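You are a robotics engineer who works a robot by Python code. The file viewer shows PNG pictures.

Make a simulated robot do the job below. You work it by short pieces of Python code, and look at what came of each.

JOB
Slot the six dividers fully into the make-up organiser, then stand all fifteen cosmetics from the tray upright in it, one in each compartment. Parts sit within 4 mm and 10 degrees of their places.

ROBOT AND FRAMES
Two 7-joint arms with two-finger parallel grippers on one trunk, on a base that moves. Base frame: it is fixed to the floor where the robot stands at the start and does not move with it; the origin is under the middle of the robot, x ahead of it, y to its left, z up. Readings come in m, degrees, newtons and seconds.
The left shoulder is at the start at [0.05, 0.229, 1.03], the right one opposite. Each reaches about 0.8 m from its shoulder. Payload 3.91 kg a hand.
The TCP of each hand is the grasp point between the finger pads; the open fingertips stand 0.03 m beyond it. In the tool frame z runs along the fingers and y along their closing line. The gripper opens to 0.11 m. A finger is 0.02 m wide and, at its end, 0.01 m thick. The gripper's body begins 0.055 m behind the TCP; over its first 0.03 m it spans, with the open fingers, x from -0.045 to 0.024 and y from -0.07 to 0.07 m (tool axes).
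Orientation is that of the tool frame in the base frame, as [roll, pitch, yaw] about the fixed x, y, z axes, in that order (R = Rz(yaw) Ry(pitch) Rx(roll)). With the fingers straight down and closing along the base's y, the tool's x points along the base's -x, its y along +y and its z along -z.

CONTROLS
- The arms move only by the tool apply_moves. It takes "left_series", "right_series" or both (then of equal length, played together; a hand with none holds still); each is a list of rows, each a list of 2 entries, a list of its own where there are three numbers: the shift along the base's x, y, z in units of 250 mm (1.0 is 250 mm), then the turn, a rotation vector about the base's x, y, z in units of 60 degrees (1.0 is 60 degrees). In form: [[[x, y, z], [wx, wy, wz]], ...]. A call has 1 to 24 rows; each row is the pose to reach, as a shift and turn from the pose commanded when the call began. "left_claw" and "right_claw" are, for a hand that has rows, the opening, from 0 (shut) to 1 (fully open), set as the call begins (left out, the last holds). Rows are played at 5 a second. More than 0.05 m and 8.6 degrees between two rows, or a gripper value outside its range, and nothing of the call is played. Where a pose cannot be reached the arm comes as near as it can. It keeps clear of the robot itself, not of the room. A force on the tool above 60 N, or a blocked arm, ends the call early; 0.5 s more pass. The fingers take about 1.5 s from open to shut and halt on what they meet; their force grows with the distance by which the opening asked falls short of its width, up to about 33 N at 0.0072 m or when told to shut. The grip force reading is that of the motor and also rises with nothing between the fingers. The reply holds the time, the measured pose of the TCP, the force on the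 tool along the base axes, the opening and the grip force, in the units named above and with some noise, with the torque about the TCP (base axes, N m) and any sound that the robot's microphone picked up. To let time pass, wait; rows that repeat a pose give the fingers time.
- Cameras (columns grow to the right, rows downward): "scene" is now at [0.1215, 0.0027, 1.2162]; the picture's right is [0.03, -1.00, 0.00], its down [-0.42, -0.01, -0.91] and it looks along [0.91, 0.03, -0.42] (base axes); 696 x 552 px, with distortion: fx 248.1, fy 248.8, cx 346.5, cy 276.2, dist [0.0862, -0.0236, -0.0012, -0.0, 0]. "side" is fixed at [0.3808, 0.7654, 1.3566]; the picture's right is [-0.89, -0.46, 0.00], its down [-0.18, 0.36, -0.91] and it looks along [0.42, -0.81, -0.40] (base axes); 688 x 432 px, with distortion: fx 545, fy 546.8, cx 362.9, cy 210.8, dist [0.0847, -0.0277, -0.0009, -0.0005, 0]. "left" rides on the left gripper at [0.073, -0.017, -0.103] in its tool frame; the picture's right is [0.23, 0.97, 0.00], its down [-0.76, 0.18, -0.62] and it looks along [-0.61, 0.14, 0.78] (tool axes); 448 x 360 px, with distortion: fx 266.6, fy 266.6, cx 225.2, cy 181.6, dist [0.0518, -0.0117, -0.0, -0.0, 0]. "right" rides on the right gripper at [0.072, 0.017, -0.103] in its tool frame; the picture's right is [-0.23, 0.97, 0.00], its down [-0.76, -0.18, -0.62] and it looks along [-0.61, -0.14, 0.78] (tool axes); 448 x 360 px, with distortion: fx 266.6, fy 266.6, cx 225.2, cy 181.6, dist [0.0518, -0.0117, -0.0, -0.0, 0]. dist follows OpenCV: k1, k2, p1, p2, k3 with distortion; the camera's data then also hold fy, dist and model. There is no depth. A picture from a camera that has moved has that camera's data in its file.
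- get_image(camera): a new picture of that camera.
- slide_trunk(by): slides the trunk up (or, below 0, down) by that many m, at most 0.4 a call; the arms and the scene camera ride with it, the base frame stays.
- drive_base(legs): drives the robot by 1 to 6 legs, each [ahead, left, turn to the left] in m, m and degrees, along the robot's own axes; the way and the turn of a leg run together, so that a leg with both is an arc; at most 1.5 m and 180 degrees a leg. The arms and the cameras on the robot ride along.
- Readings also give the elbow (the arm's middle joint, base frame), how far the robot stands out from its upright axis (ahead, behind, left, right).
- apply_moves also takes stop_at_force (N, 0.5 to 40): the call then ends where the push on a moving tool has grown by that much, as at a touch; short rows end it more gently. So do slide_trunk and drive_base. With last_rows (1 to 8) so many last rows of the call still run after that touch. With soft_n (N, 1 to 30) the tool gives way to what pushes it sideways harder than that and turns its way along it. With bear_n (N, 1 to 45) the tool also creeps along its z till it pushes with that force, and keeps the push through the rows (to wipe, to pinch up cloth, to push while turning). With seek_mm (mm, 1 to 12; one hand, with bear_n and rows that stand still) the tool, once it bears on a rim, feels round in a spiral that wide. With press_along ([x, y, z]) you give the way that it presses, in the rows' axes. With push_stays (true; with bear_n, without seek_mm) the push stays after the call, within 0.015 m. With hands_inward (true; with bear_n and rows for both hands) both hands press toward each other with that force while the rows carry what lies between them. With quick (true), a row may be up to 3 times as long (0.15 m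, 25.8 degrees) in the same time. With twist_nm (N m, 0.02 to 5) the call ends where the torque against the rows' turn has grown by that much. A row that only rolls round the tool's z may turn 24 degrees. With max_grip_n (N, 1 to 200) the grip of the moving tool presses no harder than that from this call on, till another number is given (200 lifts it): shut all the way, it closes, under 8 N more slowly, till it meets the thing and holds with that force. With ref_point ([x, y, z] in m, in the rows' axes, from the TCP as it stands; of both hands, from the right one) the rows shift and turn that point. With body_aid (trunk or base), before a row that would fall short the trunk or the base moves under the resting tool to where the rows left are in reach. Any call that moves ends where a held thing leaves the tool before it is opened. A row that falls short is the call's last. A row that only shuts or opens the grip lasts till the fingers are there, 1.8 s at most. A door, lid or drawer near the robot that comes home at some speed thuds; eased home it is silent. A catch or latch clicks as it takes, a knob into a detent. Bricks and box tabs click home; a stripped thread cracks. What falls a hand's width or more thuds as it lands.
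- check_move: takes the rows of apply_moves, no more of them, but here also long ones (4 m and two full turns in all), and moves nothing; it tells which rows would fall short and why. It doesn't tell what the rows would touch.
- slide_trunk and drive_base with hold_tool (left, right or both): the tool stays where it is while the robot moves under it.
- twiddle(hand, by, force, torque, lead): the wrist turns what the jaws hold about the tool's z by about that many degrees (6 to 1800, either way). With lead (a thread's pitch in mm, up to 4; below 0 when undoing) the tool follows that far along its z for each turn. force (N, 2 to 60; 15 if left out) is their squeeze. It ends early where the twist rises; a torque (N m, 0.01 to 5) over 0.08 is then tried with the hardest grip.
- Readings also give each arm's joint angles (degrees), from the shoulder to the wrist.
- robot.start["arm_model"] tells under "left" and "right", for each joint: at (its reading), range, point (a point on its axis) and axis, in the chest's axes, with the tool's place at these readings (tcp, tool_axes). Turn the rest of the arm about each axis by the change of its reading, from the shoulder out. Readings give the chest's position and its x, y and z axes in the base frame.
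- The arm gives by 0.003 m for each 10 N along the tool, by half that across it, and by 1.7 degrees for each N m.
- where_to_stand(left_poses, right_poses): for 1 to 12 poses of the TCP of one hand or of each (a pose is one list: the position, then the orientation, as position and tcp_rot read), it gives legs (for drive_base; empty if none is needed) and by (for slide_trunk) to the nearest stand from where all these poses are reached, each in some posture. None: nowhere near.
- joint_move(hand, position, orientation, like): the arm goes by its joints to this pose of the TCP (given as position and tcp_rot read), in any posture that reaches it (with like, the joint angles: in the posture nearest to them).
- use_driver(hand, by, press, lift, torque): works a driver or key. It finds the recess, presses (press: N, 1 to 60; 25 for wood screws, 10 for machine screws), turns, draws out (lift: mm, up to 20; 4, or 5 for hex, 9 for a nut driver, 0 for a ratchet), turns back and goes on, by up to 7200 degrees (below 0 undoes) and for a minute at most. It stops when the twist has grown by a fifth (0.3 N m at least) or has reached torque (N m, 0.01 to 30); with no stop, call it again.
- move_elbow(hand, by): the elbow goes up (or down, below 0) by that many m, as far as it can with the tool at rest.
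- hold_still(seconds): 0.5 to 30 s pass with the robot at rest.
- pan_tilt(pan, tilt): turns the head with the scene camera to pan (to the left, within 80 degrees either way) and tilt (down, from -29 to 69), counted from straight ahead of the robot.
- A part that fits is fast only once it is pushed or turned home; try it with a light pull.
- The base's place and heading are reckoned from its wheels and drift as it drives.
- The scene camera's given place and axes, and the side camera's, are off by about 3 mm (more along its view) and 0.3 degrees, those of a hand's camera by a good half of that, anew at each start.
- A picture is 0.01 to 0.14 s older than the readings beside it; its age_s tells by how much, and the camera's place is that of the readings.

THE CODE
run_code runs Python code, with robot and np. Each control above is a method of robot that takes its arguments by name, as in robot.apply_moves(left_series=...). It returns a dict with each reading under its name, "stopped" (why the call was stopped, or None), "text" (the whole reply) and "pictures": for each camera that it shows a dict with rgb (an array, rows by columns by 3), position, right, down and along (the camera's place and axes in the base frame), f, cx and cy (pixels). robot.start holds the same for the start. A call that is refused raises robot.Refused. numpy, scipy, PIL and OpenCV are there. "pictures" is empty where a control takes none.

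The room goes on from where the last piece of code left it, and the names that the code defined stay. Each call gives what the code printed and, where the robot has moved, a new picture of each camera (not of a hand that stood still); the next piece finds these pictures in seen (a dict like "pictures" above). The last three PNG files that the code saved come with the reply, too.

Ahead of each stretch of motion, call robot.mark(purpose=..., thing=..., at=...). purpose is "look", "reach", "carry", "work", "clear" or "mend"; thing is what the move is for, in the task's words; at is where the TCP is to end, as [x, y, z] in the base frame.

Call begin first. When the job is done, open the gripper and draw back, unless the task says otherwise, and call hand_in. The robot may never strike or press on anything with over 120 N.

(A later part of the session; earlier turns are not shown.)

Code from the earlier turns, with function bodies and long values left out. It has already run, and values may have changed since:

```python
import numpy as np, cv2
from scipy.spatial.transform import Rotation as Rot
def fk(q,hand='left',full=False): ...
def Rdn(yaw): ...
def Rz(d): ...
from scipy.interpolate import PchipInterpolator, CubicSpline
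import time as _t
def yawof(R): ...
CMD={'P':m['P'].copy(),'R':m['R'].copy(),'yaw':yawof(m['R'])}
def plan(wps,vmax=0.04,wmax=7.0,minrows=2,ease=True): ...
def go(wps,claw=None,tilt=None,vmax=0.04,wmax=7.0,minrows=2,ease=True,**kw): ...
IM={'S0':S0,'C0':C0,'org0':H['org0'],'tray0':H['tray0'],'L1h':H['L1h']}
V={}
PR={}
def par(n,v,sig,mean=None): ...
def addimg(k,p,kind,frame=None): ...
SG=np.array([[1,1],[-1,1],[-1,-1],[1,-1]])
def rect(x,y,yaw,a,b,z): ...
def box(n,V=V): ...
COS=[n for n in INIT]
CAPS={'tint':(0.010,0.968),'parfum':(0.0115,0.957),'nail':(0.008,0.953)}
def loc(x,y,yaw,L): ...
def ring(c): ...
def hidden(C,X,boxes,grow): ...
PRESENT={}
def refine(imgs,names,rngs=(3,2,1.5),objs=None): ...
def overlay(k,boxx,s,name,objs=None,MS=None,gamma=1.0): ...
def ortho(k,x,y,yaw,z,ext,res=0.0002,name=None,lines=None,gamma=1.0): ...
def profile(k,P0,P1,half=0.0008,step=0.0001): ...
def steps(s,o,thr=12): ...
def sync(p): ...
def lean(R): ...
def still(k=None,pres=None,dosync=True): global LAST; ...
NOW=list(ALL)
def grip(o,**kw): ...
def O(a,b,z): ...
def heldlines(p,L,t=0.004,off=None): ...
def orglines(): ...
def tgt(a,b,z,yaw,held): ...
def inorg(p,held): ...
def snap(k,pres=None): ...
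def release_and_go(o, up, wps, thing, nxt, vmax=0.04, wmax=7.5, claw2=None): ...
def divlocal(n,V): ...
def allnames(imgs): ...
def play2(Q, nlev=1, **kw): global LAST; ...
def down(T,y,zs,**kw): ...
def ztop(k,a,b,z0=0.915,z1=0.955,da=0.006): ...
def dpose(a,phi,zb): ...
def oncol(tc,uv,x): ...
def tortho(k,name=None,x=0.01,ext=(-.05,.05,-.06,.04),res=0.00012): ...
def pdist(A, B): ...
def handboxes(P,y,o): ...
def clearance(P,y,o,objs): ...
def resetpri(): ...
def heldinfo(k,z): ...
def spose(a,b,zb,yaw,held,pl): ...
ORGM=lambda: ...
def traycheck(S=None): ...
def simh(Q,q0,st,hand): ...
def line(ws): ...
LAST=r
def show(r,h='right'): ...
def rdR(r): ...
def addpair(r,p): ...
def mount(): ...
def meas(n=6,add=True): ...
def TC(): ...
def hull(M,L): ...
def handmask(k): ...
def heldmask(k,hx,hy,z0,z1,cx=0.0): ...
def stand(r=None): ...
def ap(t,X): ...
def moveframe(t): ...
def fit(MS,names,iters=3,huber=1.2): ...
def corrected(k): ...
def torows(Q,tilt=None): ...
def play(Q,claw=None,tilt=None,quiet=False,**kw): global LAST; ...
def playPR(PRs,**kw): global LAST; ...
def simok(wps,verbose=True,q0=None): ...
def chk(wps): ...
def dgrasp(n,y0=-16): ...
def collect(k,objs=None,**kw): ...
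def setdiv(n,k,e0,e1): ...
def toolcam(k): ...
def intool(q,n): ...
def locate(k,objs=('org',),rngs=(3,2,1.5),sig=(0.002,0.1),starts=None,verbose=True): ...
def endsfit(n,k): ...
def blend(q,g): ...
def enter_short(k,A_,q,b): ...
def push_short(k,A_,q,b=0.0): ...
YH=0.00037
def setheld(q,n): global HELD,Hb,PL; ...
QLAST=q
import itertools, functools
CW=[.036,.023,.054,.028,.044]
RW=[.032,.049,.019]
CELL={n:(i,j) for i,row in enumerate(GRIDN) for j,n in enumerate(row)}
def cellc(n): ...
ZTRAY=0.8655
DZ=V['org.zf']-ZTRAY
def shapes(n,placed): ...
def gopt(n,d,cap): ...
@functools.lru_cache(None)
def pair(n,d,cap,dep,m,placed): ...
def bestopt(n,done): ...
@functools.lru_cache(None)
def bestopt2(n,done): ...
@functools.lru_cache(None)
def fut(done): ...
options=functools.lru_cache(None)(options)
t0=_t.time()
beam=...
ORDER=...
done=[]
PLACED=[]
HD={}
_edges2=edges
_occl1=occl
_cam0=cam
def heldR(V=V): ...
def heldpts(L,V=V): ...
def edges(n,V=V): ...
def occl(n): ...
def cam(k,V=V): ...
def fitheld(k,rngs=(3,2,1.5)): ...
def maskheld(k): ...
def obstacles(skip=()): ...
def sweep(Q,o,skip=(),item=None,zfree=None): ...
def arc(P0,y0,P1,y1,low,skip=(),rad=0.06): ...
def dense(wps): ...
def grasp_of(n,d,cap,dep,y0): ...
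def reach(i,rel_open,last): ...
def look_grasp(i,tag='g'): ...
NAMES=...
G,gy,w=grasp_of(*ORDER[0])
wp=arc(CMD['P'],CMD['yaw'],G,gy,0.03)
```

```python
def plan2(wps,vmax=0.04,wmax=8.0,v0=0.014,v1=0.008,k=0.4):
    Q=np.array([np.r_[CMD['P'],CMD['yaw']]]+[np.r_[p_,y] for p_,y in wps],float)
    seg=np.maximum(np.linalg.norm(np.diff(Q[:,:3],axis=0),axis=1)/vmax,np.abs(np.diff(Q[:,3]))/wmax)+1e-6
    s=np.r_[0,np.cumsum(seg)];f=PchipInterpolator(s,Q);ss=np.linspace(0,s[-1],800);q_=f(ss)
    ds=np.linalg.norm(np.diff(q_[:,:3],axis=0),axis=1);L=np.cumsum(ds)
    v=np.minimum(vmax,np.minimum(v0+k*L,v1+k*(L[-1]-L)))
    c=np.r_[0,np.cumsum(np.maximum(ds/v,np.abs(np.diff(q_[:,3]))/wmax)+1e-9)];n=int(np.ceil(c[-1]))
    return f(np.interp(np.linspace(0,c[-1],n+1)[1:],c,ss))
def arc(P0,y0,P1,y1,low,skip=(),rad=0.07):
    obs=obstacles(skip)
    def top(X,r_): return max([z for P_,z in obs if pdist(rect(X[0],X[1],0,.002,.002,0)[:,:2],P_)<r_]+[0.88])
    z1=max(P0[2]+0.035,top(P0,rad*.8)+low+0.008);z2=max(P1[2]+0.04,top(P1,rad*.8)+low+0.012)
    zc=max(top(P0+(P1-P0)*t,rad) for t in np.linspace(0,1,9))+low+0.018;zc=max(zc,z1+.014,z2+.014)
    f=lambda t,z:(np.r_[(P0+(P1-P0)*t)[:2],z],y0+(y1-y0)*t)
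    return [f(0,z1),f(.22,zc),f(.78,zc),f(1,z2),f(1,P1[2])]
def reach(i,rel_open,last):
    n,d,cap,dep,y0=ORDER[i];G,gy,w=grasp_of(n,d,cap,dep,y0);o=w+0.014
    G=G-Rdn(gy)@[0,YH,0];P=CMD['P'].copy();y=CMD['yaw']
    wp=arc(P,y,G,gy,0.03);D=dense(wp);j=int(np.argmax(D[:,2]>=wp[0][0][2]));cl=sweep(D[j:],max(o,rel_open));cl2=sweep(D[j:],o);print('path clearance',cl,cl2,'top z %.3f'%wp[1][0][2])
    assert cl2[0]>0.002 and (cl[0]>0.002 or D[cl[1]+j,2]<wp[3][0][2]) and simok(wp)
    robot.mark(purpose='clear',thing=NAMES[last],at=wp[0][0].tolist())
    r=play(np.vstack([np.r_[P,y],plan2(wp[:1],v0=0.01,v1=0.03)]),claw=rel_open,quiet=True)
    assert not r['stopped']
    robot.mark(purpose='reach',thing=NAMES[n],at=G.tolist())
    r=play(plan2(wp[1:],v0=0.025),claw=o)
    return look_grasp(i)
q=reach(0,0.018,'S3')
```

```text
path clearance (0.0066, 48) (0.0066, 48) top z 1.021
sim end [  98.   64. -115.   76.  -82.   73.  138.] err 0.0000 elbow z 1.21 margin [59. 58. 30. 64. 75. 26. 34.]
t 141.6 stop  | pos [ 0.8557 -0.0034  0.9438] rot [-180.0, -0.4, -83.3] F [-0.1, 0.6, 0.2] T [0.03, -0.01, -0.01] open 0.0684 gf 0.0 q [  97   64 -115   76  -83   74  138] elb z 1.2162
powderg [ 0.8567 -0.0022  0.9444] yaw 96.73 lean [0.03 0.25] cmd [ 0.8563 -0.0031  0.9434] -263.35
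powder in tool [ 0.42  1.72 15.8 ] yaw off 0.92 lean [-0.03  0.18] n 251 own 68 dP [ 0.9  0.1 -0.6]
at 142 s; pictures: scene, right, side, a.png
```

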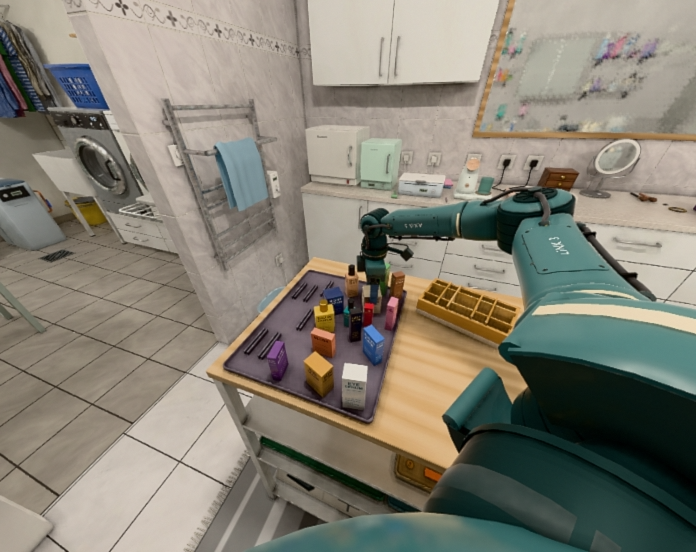

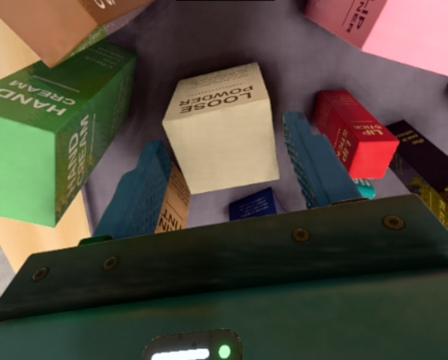

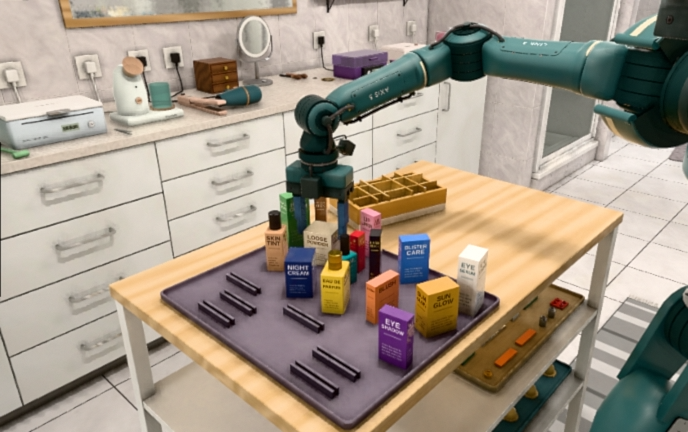

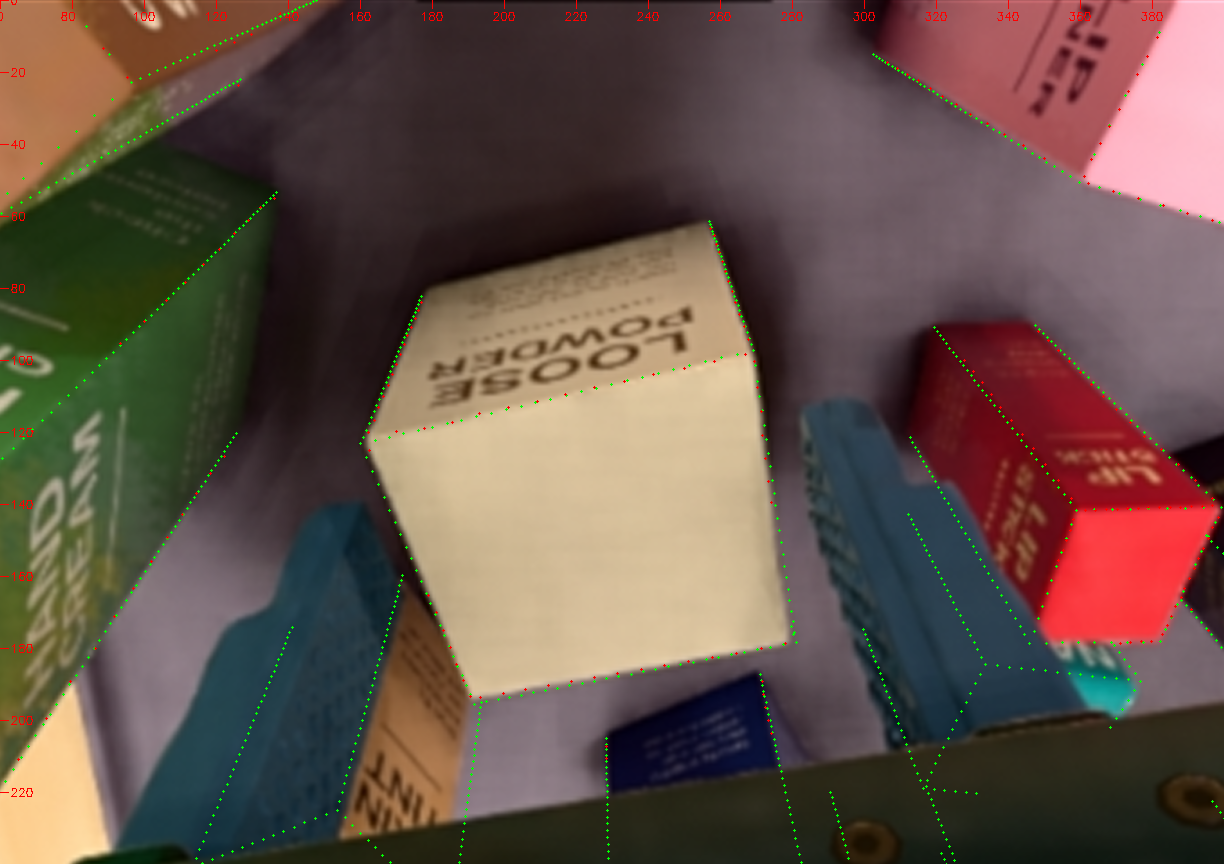

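```python
for n,(i,j) in CELL.items(): V[n+'.a']=CW[j];V[n+'.b']=RW[i]
def look_fit(i,k):
    n,d,cap,dep,y0=ORDER[i];near=[m for m in PRESENT[k] if m in COS and m not in PLACED]
    names=['%s_c%d'%(k,j) for j in range(6)]+[n+'.'+a for a in('x','y','yaw','z')]
    for a,s in zip(('x','y','yaw','z'),(.0008,.0008,1.0,.0004)): PR[n+'.'+a]=(V[n+'.'+a],s)
    for rg in(2.5,1.5): MS=collect(k,near,rng=rg);sd,res=fit(MS,names,iters=2)
    q=corrected(k);X=q['R'].T@(np.array([V[n+'.x'],V[n+'.y'],V[n+'.z']])-q['P']);dy=(V[n+'.yaw']+(90 if d=='a' else 0)-yawof(q['R'])+90)%180-90
    print(n,'in tool',np.round(X*1000,2),'yaw off %.2f'%dy,'lean',np.round(lean(q['R'])[:2],2),'n',len(res),'own',len(MS.get((k,n),[[]])[0]),'dP',np.round((q['P']-IM[k]['P'])*1000,1),'top %.4f'%V[n+'.z'])
    overlay(k,(60,0,400,240),3.6,'a.png',MS=MS);HD.update(q=q,X=X,dyaw=dy);return q
def look_grasp(i,tag='g'):
    n=ORDER[i][0];k=n+tag;p=snap(k);locate(k,[m for m in NOW if m in COS and m not in PLACED],verbose=False);return look_fit(i,k)
q=look_fit(0,'powderg')
def place_yaw(i,ypick):
    n,d=ORDER[i][:2];base=V['org.yaw']+(90 if d=='a' else 0);c=[base+180*m for m in range(-3,1) if -320<base+180*m<5];return min(c,key=lambda y:abs(y-ypick))
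def hbot(): return heldpts([0,0,HD['h']])
def ipose(i,zb,da=0,db=0):
    n=ORDER[i][0];c=cellc(n);R=Rdn(HD['py'])@heldR().T
    return O(c[0]+da,c[1]+db,zb)-R@hbot(),R
def ierr(i,q):
    c=cellc(ORDER[i][0]);X=q['P']+q['R']@hbot();d=Rz(V['org.yaw']).T@(X-O(c[0],c[1],0));R=q['R']@heldR()
    up=Rz(V['org.yaw']).T@(-R[:,2]);e=np.r_[d[:2]*1000,X[2]];yw=(yawof(R)-V['org.yaw']+45)%90-45
    print('  foot off a %.2f b %.2f  z %.4f  yaw %.2f  top leans a %.2f b %.2f deg'%(*e,yw,np.degrees(up[0]),np.degrees(up[1])));return e,yw
def locate2(k,sig=(0.002,0.1)):
    objs=ORGM()+PLACED;q,MS=locate(k,objs,verbose=False,sig=sig)
    names=['%s_c%d'%(k,j) for j in range(6)]
    for m in PLACED:
        for a,s in zip(('x','y','yaw'),(.0004,.0004,.6)): PR[m+'.'+a]=(V[m+'.'+a],s);names.append(m+'.'+a)
    for rg in(2,1.5): MS=collect(k,objs,rng=rg);sd,res=fit(MS,names,iters=2)
    q=corrected(k);no=sum(len(v[0]) for (kk,m),v in MS.items() if m not in PLACED)
    print('  %s n %d (org %d) score %.0f'%(k,len(res),no,np.sum(np.exp(-0.5*(res/0.8)**2))),'dP',np.round((q['P']-IM[k]['P'])*1000,1),'dR',np.round(Rot.from_matrix(q['R']@IM[k]['R'].T).as_rotvec(degrees=True),2));return q,MS
def look_place(i,tag,held=True,pic=True):
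    k=ORDER[i][0]+tag;p=meas(5);addimg(k,p,'hand');PRESENT[k]=list(NOW)
    MH=fitheld(k) if held else None;maskheld(k);q,MS=locate2(k);e,yw=ierr(i,q)
    if pic:
        overlay(k,(0,0,448,250),2.9,'a.png',MS=MS)
        if held: overlay(k+'#',(110,0,330,220),4,'b.png',MS=MH)
    return q,e,yw
def carry(i,force=20,zb=0.9275):
    n,d,cap,dep,y0=ORDER[i];q=HD['q'];X=HD['X'];pl=lean(q['R'])
    HD.update(dx=V[n+'.b'] if d=='a' else V[n+'.a'],dy=V[n+'.a'] if d=='a' else V[n+'.b'],h=V[n+'.z']-ZTRAY,cap=(CAPS[n][0],CAPS[n][1]-V[n+'.z']) if n in CAPS else None)
    par('held.x',X[0],.0006);par('held.y',YH,.0002);par('held.z',X[2],.0004);par('held.p',-pl[1],.2);par('held.yaw',-HD['dyaw'] if cap else 0,1.0 if cap else .15)
    r=grip(0,max_grip_n=force);w=gopt(n,d,cap)[0];assert abs(r['right_opening']-w+0.001)<0.003,(w,r['right_opening'])
    blend(q,0.7);NOW.remove(n);P=CMD['P'].copy();y=CMD['yaw'];HD['py']=place_yaw(i,y);T,R=ipose(i,zb);low=hbot()[2]
    y1=HD['py']+(yawof(R)-HD['py']+180)%360-180
    wp=arc(P,y,T,y1,low);cl=sweep(dense(wp),w,item=(HD['dx'],HD['dy'],low));print('carry clearance',cl,'top z %.3f'%wp[1][0][2],'turn %.0f'%(y1-y))
    assert cl[0]>0.002 and simok(wp)
    robot.mark(purpose='carry',thing=NAMES[n],at=ipose(i,V['org.zf'])[0].tolist())
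    r=play(plan2(wp,v0=0.012,v1=0.006),tilt=lean(R)*[1,1,0])
    return look_place(i,'o')
q,e,yw=carry(0)
```

```text
powder in tool [ 0.69  1.63 15.88] yaw off -0.13 lean [-0.01  0.25] n 284 own 76 dP [ 0.9  0.  -0.7] top 0.9279
t 142.7 stop  | pos [ 0.8564 -0.0041  0.9446] rot [-180.0, -0.4, -83.3] F [0.1, 0.3, 0.4] T [-0.02, 0.01, -0.01] open 0.0525 gf 17.3 q [  97   65 -114   76  -83   74  138] elb z 1.2162
carry clearance (0.02, 15) top z 1.069 turn 50
sim end [ 117.  101. -113.   84.  -95.   93.   62.] err 0.0000 elbow z 1.18 margin [50. 46. 33. 58. 68. 13. 34.]
t 145.8 stop  | pos [ 0.8386 -0.2564  1.0066] rot [179.8, 0.0, -33.2] F [-0.5, -0.3, 0.1] T [-0.03, 0.03, -0.02] open 0.0526 gf 19.0 q [ 111  101 -108   85  -94   93   62] elb z 1.1806
held n 64 score 50 xyz [ 0.44  0.56 16.75] pitch,yaw [-0.17 -0.18] prior [ 0.69  0.37 15.88] -0.25 edges [ 1 13  3 14  7  0  0 14  0  0  0 12]
  powdero n 364 (org 364) score 341 dP [ 0.6 -0.1 -0.9] dR [-0.13  0.02 -0.12]
  foot off a -1.92 b 0.85  z 0.9267  yaw -0.07  top leans a 0.10 b -0.18 deg
at 146 s; pictures: scene, right, side, a.png, b.png
```

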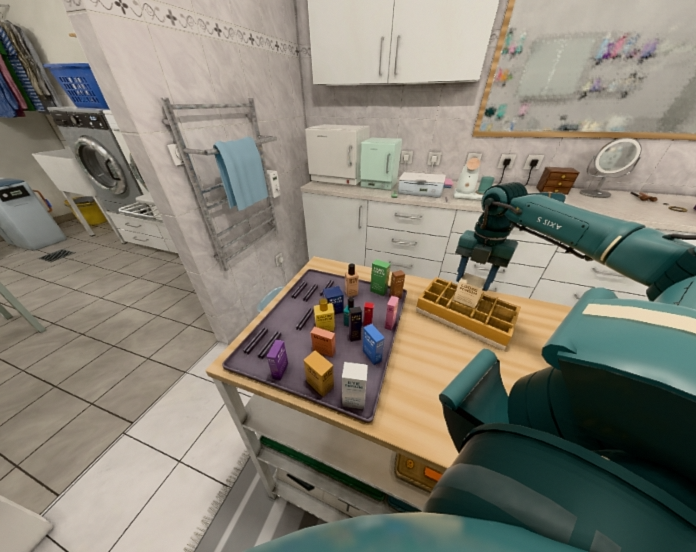

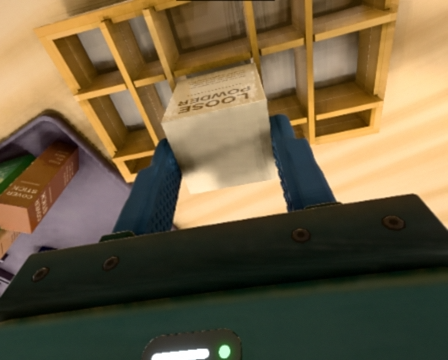

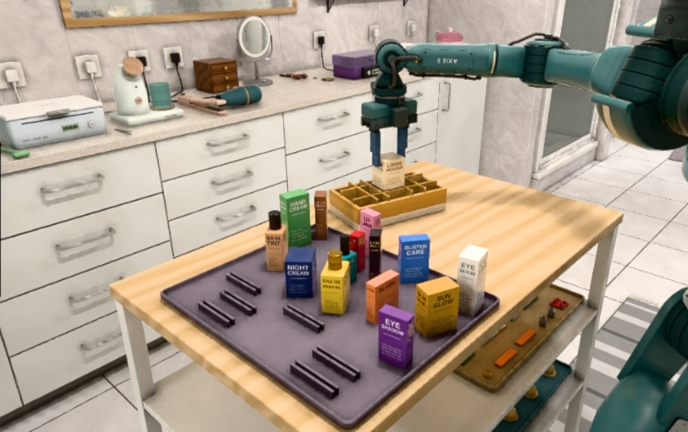

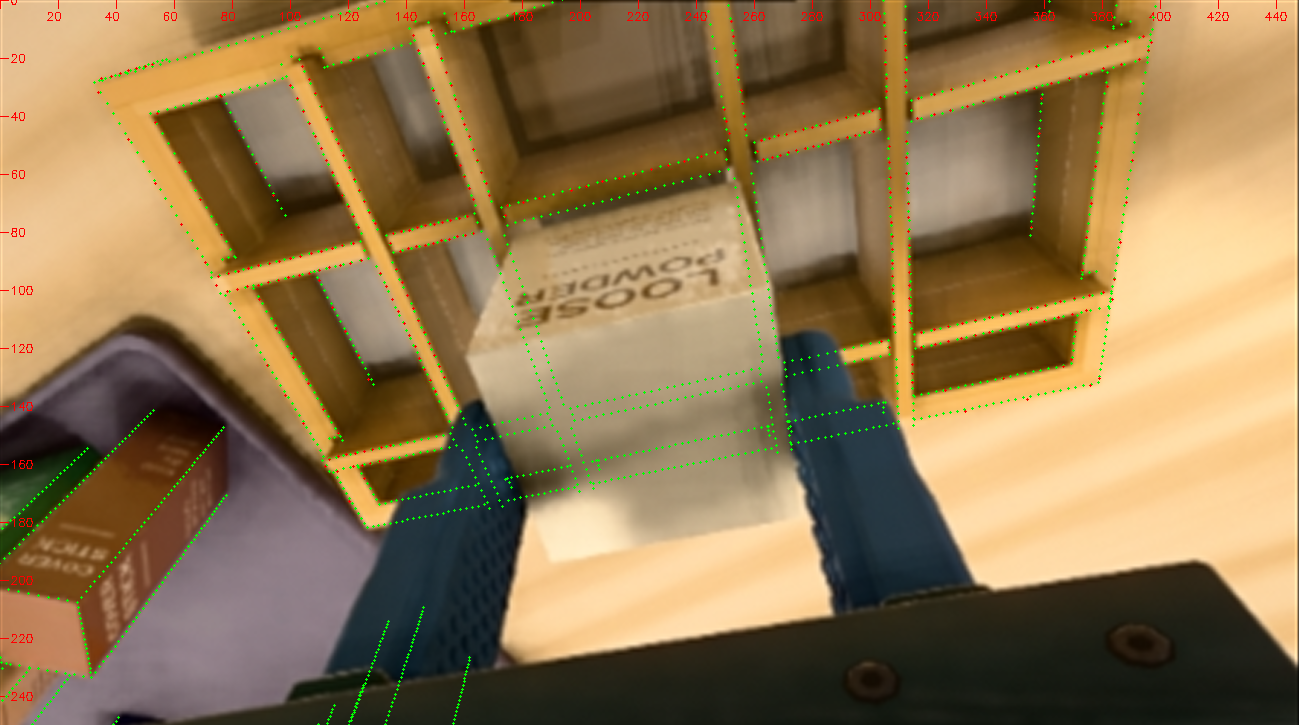

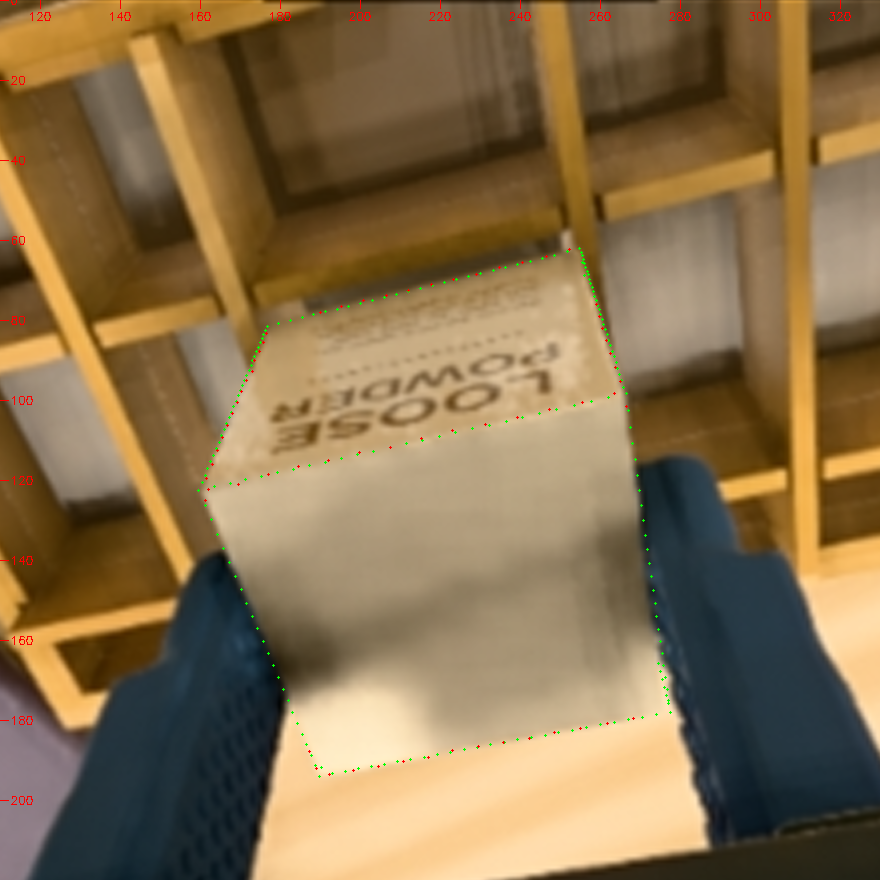

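```python
def nudge(i,q,zb=0.9252,tag='p',g=1.0):
    blend(q,g);e=ierr(i,q)[0];r=playPR([ipose(i,(e[2]+zb)/2),ipose(i,zb)])
    return look_place(i,tag,held=False,pic=False)
def insert(i,q,tag='s',f=6,z0=None):
    sync(q);z=(q['P']+q['R']@hbot())[2]
    zs=[z-0.001,z-0.0035]+list(np.arange(z-0.007,V['org.zf']-0.007,-0.005))
    r=playPR([ipose(i,zz) for zz in zs],stop_at_force=f)
    q,e,yw=look_place(i,tag);return r,q,e
q,e,yw=nudge(0,q)
if np.abs(e[:2]).max()<0.8: r,q,e=insert(0,q)
```

```text
foot off a -1.92 b 0.85  z 0.9267  yaw -0.07  top leans a 0.10 b -0.18 deg
t 146.7 stop  | pos [ 0.8393 -0.2561  1.0036] rot [-179.9, -0.5, -32.6] F [-0.4, 0.3, -0.2] T [-0.02, 0.02, -0.01] open 0.0526 gf 19.4 q [ 111  101 -108   85  -95   92   61] elb z 1.1806
  powderp n 374 (org 374) score 348 dP [-0.2  0.1  0.5] dR [-0.1   0.06 -0.04]
  foot off a 0.98 b 0.68  z 0.9255  yaw 0.45  top leans a -0.20 b 0.27 deg
at 147 s; pictures: scene, side
```

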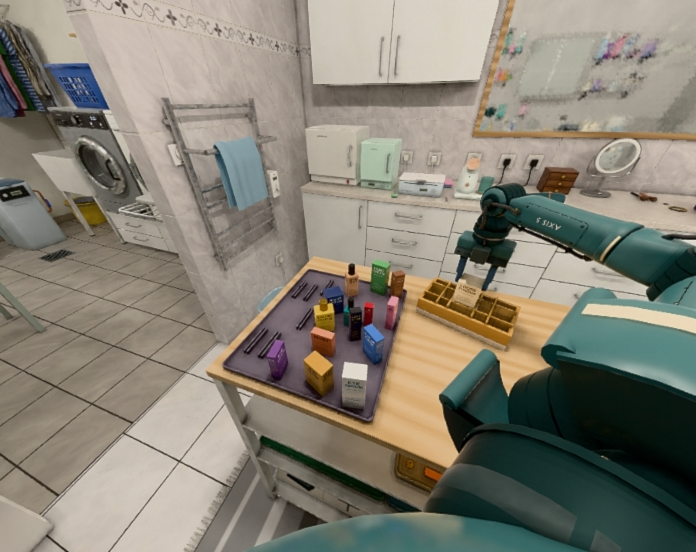

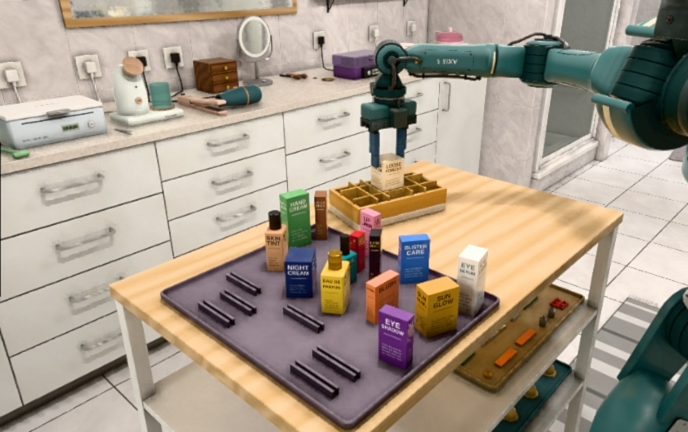

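```python
def jac(qj):
    st=stand();p_,a_,pts,axs=fk(qj,'right',True);Z=Rz(st[2]);return p_,pts,axs,Z
def dq_for(qj,dX,dW,foot):
    p_,pts,axs,Z=jac(qj);J=np.r_[Z@np.cross(axs,p_+Z.T@foot-pts).T,Z@axs.T];return np.degrees(np.linalg.pinv(J)@np.r_[dX,dW]),J
qj=np.array(LAST['right_joint angles']);foot=q['R']@hbot()
d0,J=dq_for(qj,[0,0,-0.001],[0,0,0],foot);print('descent per mm',np.round(d0,3))
qo=corrected('powdero');Pt,Rt=ipose(0,0.9252)
dW=Rot.from_matrix(Rt@qo['R'].T).as_rotvec();dX=(Pt+Rt@hbot())-(qo['P']+qo['R']@hbot());print('nudge',np.round(dq_for(qj,dX,dW,foot)[0],3))
eW=Rot.from_matrix(q['R']@Rt.T).as_rotvec();eX=(q['P']+q['R']@hbot())-(Pt+Rt@hbot());print('error as joints',np.round(dq_for(qj,eX,eW,foot)[0],3),eX*1000,np.degrees(eW))
print('foot mm per 0.1 deg (a,b,z)');print(np.round(Rz(V['org.yaw']).T@J[:3]*np.radians(.1)*1000,2))
```

```text
descent per mm [-0.056  0.005 -0.135 -0.005  0.026 -0.189  0.002]
nudge [-0.091 -0.233 -0.3   -0.142  0.014 -0.55   0.028]
error as joints [ 0.034  0.2    0.078  0.55  -0.202 -0.171 -0.098] [-0.0354  1.1896  0.2996] [ 0.0197 -0.3339  0.446 ]
foot mm per 0.1 deg (a,b,z)
[[ 0.47 -0.7   0.39  0.3   0.22 -0.41 -0.  ]
 [-0.11 -0.08 -0.21  0.41  0.41  0.22  0.  ]
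 [ 0.43 -0.26  0.55  0.04 -0.   -0.   -0.  ]]
at 147 s; pictures: none, as the robot has not moved
```

```python
LOG=[]
def rel(rows,dyaw=0.0,**kw):
    P=CMD['P'].copy();R=Rz(dyaw)@CMD['R'];Z=Rz(V['org.yaw'])
    return playPR([(P+Z@np.array(x)/1000,R) for x in rows],**kw)
def nudge(i,e,yw=0,zb=0.9240,tag='p',g=0.65):
    d=-g*e[:2];dz=(zb-e[2])*1000;dy=-0.5*yw if abs(yw)>0.7 else 0
    r=rel([[d[0]*.7,d[1]*.7,dz*.4],[d[0],d[1],dz]],dy)
    q,e2,yw2=look_place(i,tag,held=False,pic=False);LOG.append((d,e2[:2]-e[:2],dz,dy,yw2-yw));return q,e2,yw2
def insert(i,e,tag='s',f=6,g=0.5):
    d=-g*e[:2]*(np.abs(e[:2])>0.3);depth=(e[2]-V['org.zf'])*1000
    zs=[-0.8,-3]+list(np.arange(-7,-depth-7,-5.0))
    r=rel([[d[0],d[1],z] for z in zs],stop_at_force=f)
    q,e2,yw=look_place(i,tag);return r,q,e2
q,e,yw=nudge(0,e,yw,tag='q')
if np.abs(e[:2]).max()<0.8: r,q,e=insert(0,e)
```

```text
t 147.5 stop  | pos [ 0.8408 -0.2561  1.0029] rot [-180.0, -0.2, -32.9] F [-0.3, 0.2, -0.5] T [0.01, 0.03, 0.01] open 0.0526 gf 19.3 q [ 111  101 -108   85  -94   92   61] elb z 1.1806
  powderq n 372 (org 372) score 348 dP [-0.4  0.9 -0.6] dR [-0.11 -0.01 -0.  ]
  foot off a 0.06 b 0.15  z 0.9231  yaw 0.23  top leans a -0.06 b 0.05 deg
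t 150.6 stop stopped in row 12 (right hand): the force on the tool change | pos [ 0.8391 -0.2566  0.9594] rot [180.0, -0.3, -32.7] F [0.7, 0.1, 0.6] T [-0.01, 0.01, -0.01] open 0.0526 gf 20.3 q [ 106  101 -113   84  -92   83   61] elb z 1.1856
held n 57 score 44 xyz [ 0.66  0.63 16.26] pitch,yaw [-0.23 -0.07] prior [ 0.69  0.37 15.88] -0.25 edges [ 1 13  3 14  5  0  0  8  0  0  0 13]
  powders n 373 (org 373) score 341 dP [ 1.3 -0.7 -0.6] dR [-0.1  -0.08 -0.12]
  foot off a -0.11 b 0.58  z 0.8794  yaw 0.18  top leans a -0.08 b 0.13 deg
at 151 s; pictures: scene, right, side, a.png, b.png
```

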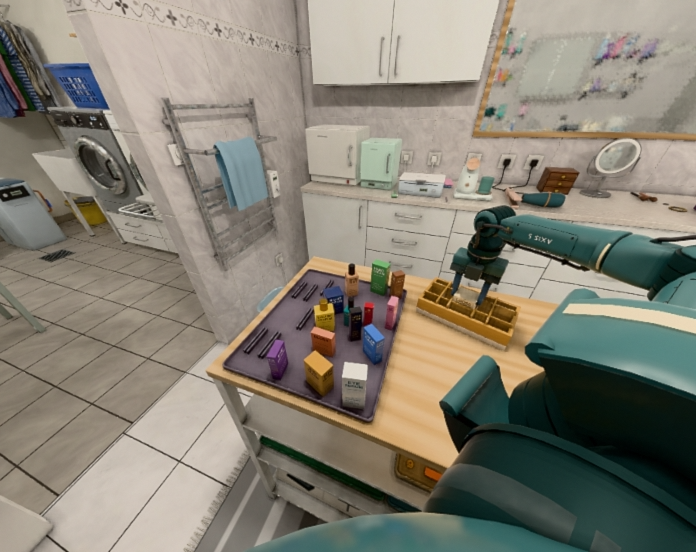

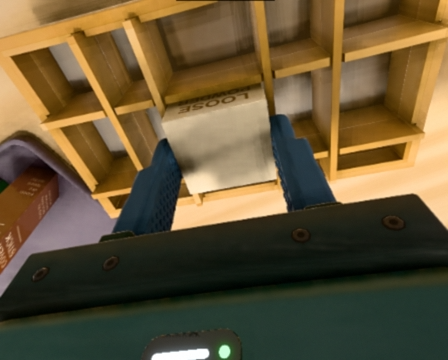

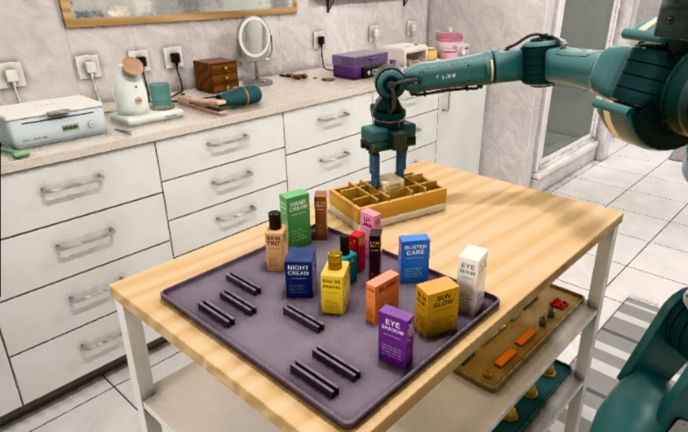

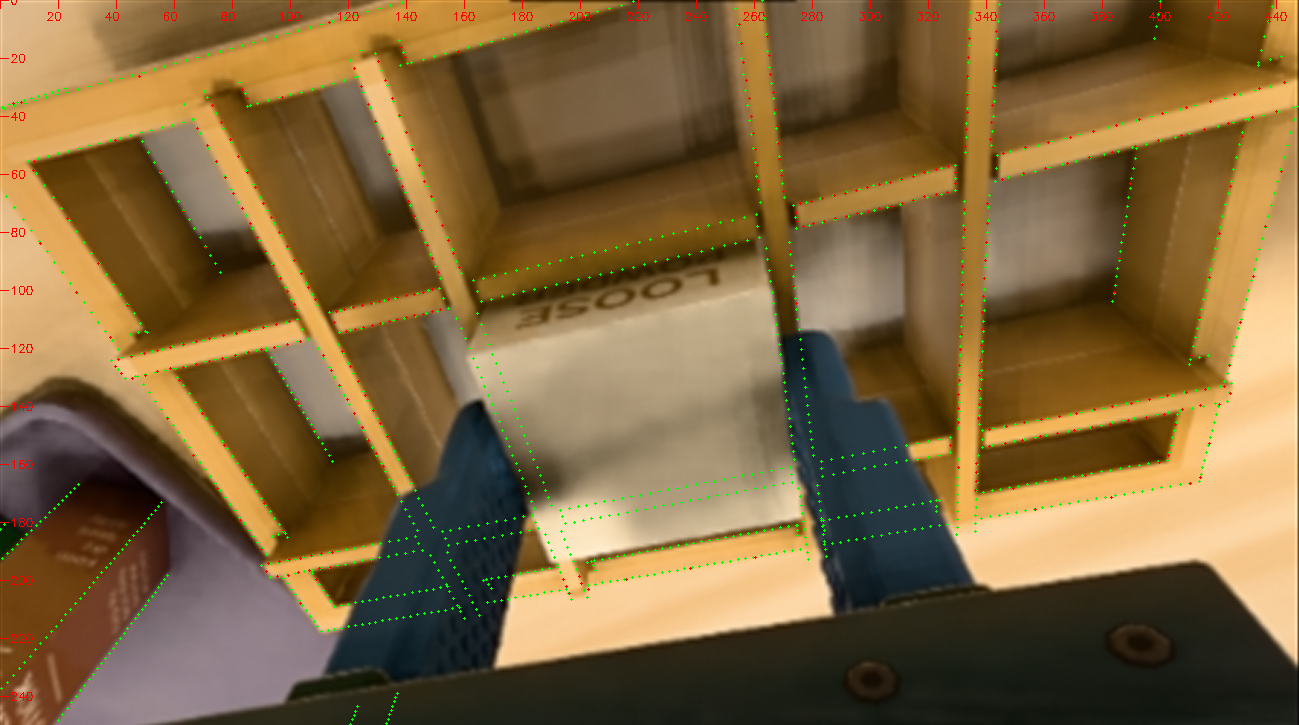

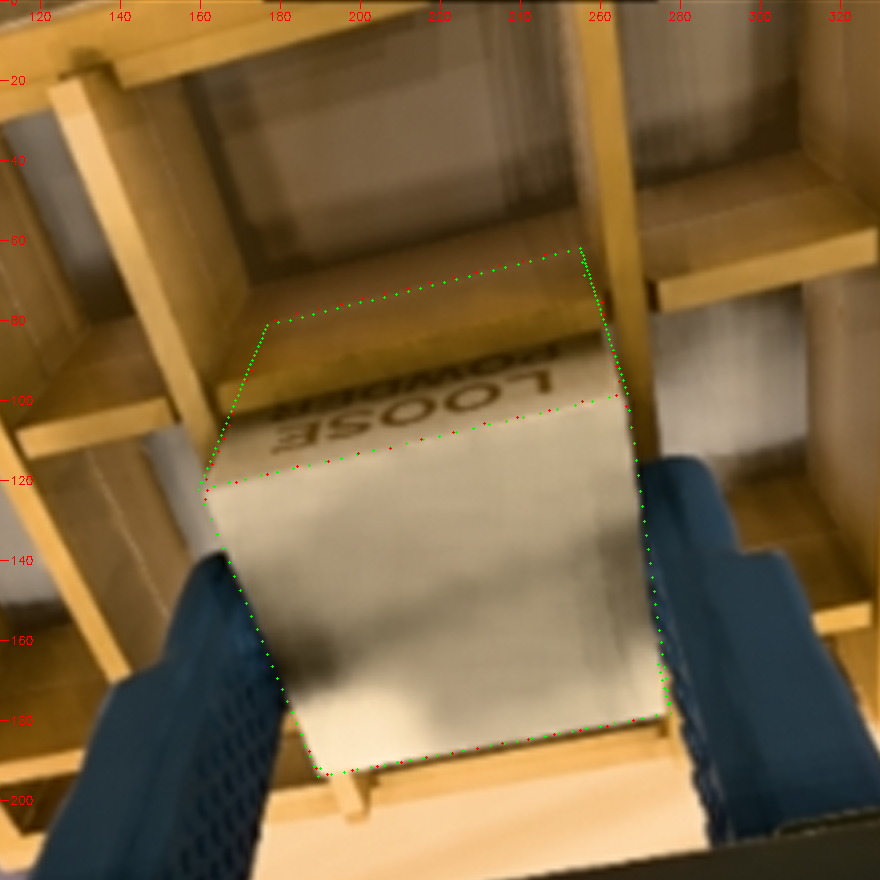

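```python
import inspect
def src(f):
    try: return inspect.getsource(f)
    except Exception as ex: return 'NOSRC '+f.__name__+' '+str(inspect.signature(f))
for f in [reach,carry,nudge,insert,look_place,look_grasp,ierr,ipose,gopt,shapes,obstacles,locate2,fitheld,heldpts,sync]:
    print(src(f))
print(ORDER); print(NOW,PLACED,HD); print(CAPS); print({k:round(float(v),4) for k,v in V.items()})
```

```text
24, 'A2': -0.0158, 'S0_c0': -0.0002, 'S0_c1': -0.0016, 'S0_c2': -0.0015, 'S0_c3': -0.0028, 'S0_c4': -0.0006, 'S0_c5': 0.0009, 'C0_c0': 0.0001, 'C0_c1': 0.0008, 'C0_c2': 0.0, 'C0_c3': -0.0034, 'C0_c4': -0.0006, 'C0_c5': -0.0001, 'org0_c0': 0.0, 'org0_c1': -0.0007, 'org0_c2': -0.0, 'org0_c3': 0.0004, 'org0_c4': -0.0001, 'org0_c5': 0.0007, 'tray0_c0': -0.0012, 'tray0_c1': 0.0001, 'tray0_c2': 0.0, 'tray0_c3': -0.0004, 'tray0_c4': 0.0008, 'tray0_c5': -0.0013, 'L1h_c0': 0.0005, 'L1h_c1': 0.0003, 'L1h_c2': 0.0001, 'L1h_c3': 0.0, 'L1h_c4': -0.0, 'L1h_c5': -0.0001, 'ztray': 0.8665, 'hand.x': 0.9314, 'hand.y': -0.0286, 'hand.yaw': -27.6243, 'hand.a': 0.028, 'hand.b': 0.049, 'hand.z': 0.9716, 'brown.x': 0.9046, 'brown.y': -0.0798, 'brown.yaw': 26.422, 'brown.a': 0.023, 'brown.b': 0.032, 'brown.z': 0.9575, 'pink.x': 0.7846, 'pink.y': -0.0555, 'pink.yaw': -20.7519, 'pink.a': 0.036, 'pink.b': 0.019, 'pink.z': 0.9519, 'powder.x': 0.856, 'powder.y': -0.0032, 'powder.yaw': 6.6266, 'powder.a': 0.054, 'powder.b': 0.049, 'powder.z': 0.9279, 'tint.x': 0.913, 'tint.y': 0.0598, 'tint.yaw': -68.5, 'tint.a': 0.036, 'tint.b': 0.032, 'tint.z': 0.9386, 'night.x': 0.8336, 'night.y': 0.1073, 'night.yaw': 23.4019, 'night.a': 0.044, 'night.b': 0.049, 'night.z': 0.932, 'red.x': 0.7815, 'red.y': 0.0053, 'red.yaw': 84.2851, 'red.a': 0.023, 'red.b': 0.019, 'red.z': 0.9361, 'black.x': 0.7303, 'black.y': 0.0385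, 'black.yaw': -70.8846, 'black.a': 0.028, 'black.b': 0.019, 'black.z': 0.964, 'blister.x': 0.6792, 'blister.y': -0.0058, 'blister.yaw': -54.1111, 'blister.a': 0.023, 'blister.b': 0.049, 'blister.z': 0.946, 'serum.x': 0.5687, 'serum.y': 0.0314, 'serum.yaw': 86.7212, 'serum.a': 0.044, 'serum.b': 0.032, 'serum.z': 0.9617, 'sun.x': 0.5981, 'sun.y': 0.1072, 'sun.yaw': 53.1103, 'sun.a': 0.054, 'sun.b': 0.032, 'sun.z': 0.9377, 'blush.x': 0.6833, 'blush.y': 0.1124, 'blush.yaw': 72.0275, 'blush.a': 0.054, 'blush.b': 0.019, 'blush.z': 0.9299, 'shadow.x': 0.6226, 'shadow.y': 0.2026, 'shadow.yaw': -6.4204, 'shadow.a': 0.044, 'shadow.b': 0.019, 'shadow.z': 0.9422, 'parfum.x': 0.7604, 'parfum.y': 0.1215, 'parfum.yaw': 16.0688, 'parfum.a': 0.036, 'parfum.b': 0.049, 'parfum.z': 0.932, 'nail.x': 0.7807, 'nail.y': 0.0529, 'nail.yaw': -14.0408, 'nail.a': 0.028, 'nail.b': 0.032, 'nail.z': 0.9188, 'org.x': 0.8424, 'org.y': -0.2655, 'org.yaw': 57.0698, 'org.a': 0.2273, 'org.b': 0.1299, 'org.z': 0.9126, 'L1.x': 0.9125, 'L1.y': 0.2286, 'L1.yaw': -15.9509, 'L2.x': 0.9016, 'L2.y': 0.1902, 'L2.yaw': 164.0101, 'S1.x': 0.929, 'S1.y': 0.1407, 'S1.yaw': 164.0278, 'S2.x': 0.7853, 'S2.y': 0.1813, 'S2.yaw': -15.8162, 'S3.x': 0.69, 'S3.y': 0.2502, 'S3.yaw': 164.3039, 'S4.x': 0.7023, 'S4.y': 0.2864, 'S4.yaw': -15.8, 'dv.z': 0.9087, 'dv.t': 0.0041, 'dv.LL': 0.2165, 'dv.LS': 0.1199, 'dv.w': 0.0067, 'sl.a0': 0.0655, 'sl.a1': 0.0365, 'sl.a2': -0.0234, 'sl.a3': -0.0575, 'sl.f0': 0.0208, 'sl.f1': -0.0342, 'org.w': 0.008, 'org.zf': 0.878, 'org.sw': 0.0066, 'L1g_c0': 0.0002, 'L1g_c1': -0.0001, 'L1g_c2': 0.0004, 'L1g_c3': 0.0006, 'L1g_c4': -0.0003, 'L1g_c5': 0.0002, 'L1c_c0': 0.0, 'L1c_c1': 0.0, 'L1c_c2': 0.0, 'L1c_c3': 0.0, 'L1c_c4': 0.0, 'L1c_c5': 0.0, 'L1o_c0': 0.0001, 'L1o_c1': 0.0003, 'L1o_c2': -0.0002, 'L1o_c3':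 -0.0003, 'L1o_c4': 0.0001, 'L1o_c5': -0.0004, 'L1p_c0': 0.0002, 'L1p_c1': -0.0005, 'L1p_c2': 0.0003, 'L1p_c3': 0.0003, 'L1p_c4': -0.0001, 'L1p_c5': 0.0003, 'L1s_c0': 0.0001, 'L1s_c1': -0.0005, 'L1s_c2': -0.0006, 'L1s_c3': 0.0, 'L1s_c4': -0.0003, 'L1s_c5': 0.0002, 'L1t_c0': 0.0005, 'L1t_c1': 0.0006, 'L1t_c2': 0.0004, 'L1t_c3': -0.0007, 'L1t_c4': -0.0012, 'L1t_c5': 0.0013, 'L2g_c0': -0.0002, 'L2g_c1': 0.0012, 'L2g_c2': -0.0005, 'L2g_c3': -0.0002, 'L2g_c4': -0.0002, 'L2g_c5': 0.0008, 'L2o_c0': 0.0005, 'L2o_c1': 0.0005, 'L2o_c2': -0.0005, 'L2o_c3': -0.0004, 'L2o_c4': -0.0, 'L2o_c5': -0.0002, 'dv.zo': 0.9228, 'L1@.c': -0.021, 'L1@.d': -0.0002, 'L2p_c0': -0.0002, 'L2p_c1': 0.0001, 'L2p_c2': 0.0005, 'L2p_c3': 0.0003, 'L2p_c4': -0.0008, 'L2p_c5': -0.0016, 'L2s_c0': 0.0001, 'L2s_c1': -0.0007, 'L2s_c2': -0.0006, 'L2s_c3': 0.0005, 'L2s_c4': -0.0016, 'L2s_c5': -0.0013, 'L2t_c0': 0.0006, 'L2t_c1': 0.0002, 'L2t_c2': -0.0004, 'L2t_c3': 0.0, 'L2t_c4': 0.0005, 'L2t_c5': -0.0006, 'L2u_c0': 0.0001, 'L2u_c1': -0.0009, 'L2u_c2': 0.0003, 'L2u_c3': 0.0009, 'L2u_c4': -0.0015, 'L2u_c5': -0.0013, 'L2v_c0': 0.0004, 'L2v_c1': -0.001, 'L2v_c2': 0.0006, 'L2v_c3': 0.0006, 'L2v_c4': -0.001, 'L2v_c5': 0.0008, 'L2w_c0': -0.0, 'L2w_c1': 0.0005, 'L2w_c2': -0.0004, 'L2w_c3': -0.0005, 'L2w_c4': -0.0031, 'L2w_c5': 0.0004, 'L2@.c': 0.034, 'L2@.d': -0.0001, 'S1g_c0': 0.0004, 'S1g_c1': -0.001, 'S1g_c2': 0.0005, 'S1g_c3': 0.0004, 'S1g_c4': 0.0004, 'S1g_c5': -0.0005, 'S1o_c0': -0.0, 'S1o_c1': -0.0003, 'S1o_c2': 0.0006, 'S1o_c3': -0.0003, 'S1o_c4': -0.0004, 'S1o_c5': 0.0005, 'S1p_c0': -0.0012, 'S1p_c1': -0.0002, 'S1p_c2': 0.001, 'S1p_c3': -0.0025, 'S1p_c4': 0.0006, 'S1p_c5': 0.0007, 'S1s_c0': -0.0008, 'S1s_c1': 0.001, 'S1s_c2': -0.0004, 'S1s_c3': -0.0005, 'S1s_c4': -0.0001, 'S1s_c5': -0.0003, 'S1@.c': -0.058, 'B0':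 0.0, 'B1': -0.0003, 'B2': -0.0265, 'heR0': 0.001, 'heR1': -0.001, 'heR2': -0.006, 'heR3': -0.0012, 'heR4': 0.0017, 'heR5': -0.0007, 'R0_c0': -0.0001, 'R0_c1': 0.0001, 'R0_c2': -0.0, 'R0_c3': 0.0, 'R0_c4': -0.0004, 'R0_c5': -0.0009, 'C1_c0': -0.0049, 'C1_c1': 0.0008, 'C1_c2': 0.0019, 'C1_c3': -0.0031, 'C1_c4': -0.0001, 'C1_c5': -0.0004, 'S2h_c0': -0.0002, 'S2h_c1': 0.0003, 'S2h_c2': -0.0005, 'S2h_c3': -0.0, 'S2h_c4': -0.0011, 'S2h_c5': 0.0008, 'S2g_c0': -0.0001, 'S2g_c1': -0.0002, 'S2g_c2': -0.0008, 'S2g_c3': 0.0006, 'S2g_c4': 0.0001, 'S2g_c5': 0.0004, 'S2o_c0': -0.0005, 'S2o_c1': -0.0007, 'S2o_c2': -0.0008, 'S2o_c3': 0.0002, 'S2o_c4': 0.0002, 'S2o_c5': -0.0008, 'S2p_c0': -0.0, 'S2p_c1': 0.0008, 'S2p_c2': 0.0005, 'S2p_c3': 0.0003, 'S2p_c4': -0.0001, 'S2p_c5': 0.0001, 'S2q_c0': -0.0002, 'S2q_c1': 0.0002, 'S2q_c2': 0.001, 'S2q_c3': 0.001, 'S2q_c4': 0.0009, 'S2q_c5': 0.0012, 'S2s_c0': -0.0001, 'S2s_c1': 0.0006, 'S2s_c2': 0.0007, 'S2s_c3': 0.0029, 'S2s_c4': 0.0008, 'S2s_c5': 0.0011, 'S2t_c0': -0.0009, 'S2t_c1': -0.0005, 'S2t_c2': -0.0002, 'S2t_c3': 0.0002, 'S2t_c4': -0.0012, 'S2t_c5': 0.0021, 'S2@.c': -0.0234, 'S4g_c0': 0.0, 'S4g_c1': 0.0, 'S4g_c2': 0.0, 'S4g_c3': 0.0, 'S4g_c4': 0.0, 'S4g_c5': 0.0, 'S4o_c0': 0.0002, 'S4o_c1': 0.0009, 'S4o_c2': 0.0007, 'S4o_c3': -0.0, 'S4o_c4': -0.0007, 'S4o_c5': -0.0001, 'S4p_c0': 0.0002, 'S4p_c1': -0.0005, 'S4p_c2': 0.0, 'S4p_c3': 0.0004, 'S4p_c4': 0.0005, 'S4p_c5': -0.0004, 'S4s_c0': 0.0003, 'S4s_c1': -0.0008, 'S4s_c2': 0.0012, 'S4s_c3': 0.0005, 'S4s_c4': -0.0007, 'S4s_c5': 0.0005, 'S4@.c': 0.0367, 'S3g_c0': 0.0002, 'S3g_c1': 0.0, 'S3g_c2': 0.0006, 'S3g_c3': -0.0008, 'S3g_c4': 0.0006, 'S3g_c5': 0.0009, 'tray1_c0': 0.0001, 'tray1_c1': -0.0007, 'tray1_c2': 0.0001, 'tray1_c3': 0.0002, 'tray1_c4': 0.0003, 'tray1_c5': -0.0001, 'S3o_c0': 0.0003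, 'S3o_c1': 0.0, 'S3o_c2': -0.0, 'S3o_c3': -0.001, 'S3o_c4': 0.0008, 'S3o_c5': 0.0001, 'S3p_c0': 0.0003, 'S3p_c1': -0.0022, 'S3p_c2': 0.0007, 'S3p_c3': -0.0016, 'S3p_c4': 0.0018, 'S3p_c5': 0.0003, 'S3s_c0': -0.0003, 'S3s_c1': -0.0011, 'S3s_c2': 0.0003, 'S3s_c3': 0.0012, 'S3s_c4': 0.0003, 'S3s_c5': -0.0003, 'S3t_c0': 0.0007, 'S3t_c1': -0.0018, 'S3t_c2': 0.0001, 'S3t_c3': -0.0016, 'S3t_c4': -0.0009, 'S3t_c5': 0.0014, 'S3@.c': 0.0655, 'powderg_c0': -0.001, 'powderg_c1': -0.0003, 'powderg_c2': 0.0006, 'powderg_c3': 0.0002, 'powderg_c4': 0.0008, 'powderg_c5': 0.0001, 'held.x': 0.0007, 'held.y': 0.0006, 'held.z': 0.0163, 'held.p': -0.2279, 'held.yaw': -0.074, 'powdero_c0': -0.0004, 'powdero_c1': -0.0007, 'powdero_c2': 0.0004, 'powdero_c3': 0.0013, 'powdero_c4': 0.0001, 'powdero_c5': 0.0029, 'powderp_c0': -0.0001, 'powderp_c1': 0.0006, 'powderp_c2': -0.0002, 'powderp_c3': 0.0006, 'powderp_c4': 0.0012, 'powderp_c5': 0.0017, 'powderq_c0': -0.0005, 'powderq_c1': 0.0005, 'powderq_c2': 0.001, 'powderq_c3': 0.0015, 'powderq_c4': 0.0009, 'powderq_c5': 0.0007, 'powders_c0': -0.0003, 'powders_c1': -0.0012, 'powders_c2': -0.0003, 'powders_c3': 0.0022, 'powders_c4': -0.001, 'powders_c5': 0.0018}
at 151 s; pictures: none, as the robot has not moved
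```

```python
def placed(i,q):
    n,d=ORDER[i][:2];T=q['P']+q['R']@heldpts([0,0,0]);c=cellc(n);loc=Rz(V['org.yaw']).T@(T-O(c[0],c[1],0))
    loc[:2]=np.clip(loc[:2],-.001,.001);X=O(c[0]+loc[0],c[1]+loc[1],0)
    V[n+'.x'],V[n+'.y']=X[:2];V[n+'.z']=V[n+'.z']+DZ;V[n+'.yaw']=V['org.yaw']
    if n in CAPS: CAPS[n]=(CAPS[n][0],CAPS[n][1]+DZ)
    NOW.append(n);PLACED.append(n);blend(q,0.8)
    print(n,'registered',np.round(loc[:2]*1000,2),'top %.4f measured %.4f'%(V[n+'.z'],T[2]))
print(CMD['P'],q['P'])
placed(0,q)
print(CMD['P'])
qg=reach(1,gopt('powder','a',False)[0]+0.005,'powder')
```

```text
[ 0.8405 -0.2564  0.9594] [ 0.8395 -0.2552  0.958 ]
powder registered [-0.2   0.72] top 0.9404 measured 0.9418
[ 0.8397 -0.2555  0.958 ]
path clearance (0.0066, 73) (0.0066, 73) top z 1.012
sim end [  97.   55. -112.  105.  -90.   73.  112.] err 0.0000 elbow z 1.19 margin [61. 46. 35. 33. 71. 22. 60.]
t 155.0 stop  | pos [0.6855 0.1129 0.944 ] rot [179.8, -0.2, -17.7] F [0.0, 0.4, -0.5] T [0.0, -0.02, 0.02] open 0.0686 gf 0.1 q [  98   55 -112  105  -90   74  111] elb z 1.2156
blushg [0.6863 0.1135 0.9429] yaw 162.32 lean [-0.17  0.23] cmd [0.6834 0.1128 0.9434] -197.97
blush in tool [-2.7   2.67 13.66] yaw off -0.44 lean [-0.19  0.21] n 135 own 68 dP [0.4 1.1 0.9] top 0.9301
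at 155 s; pictures: scene, right, side, a.png
```

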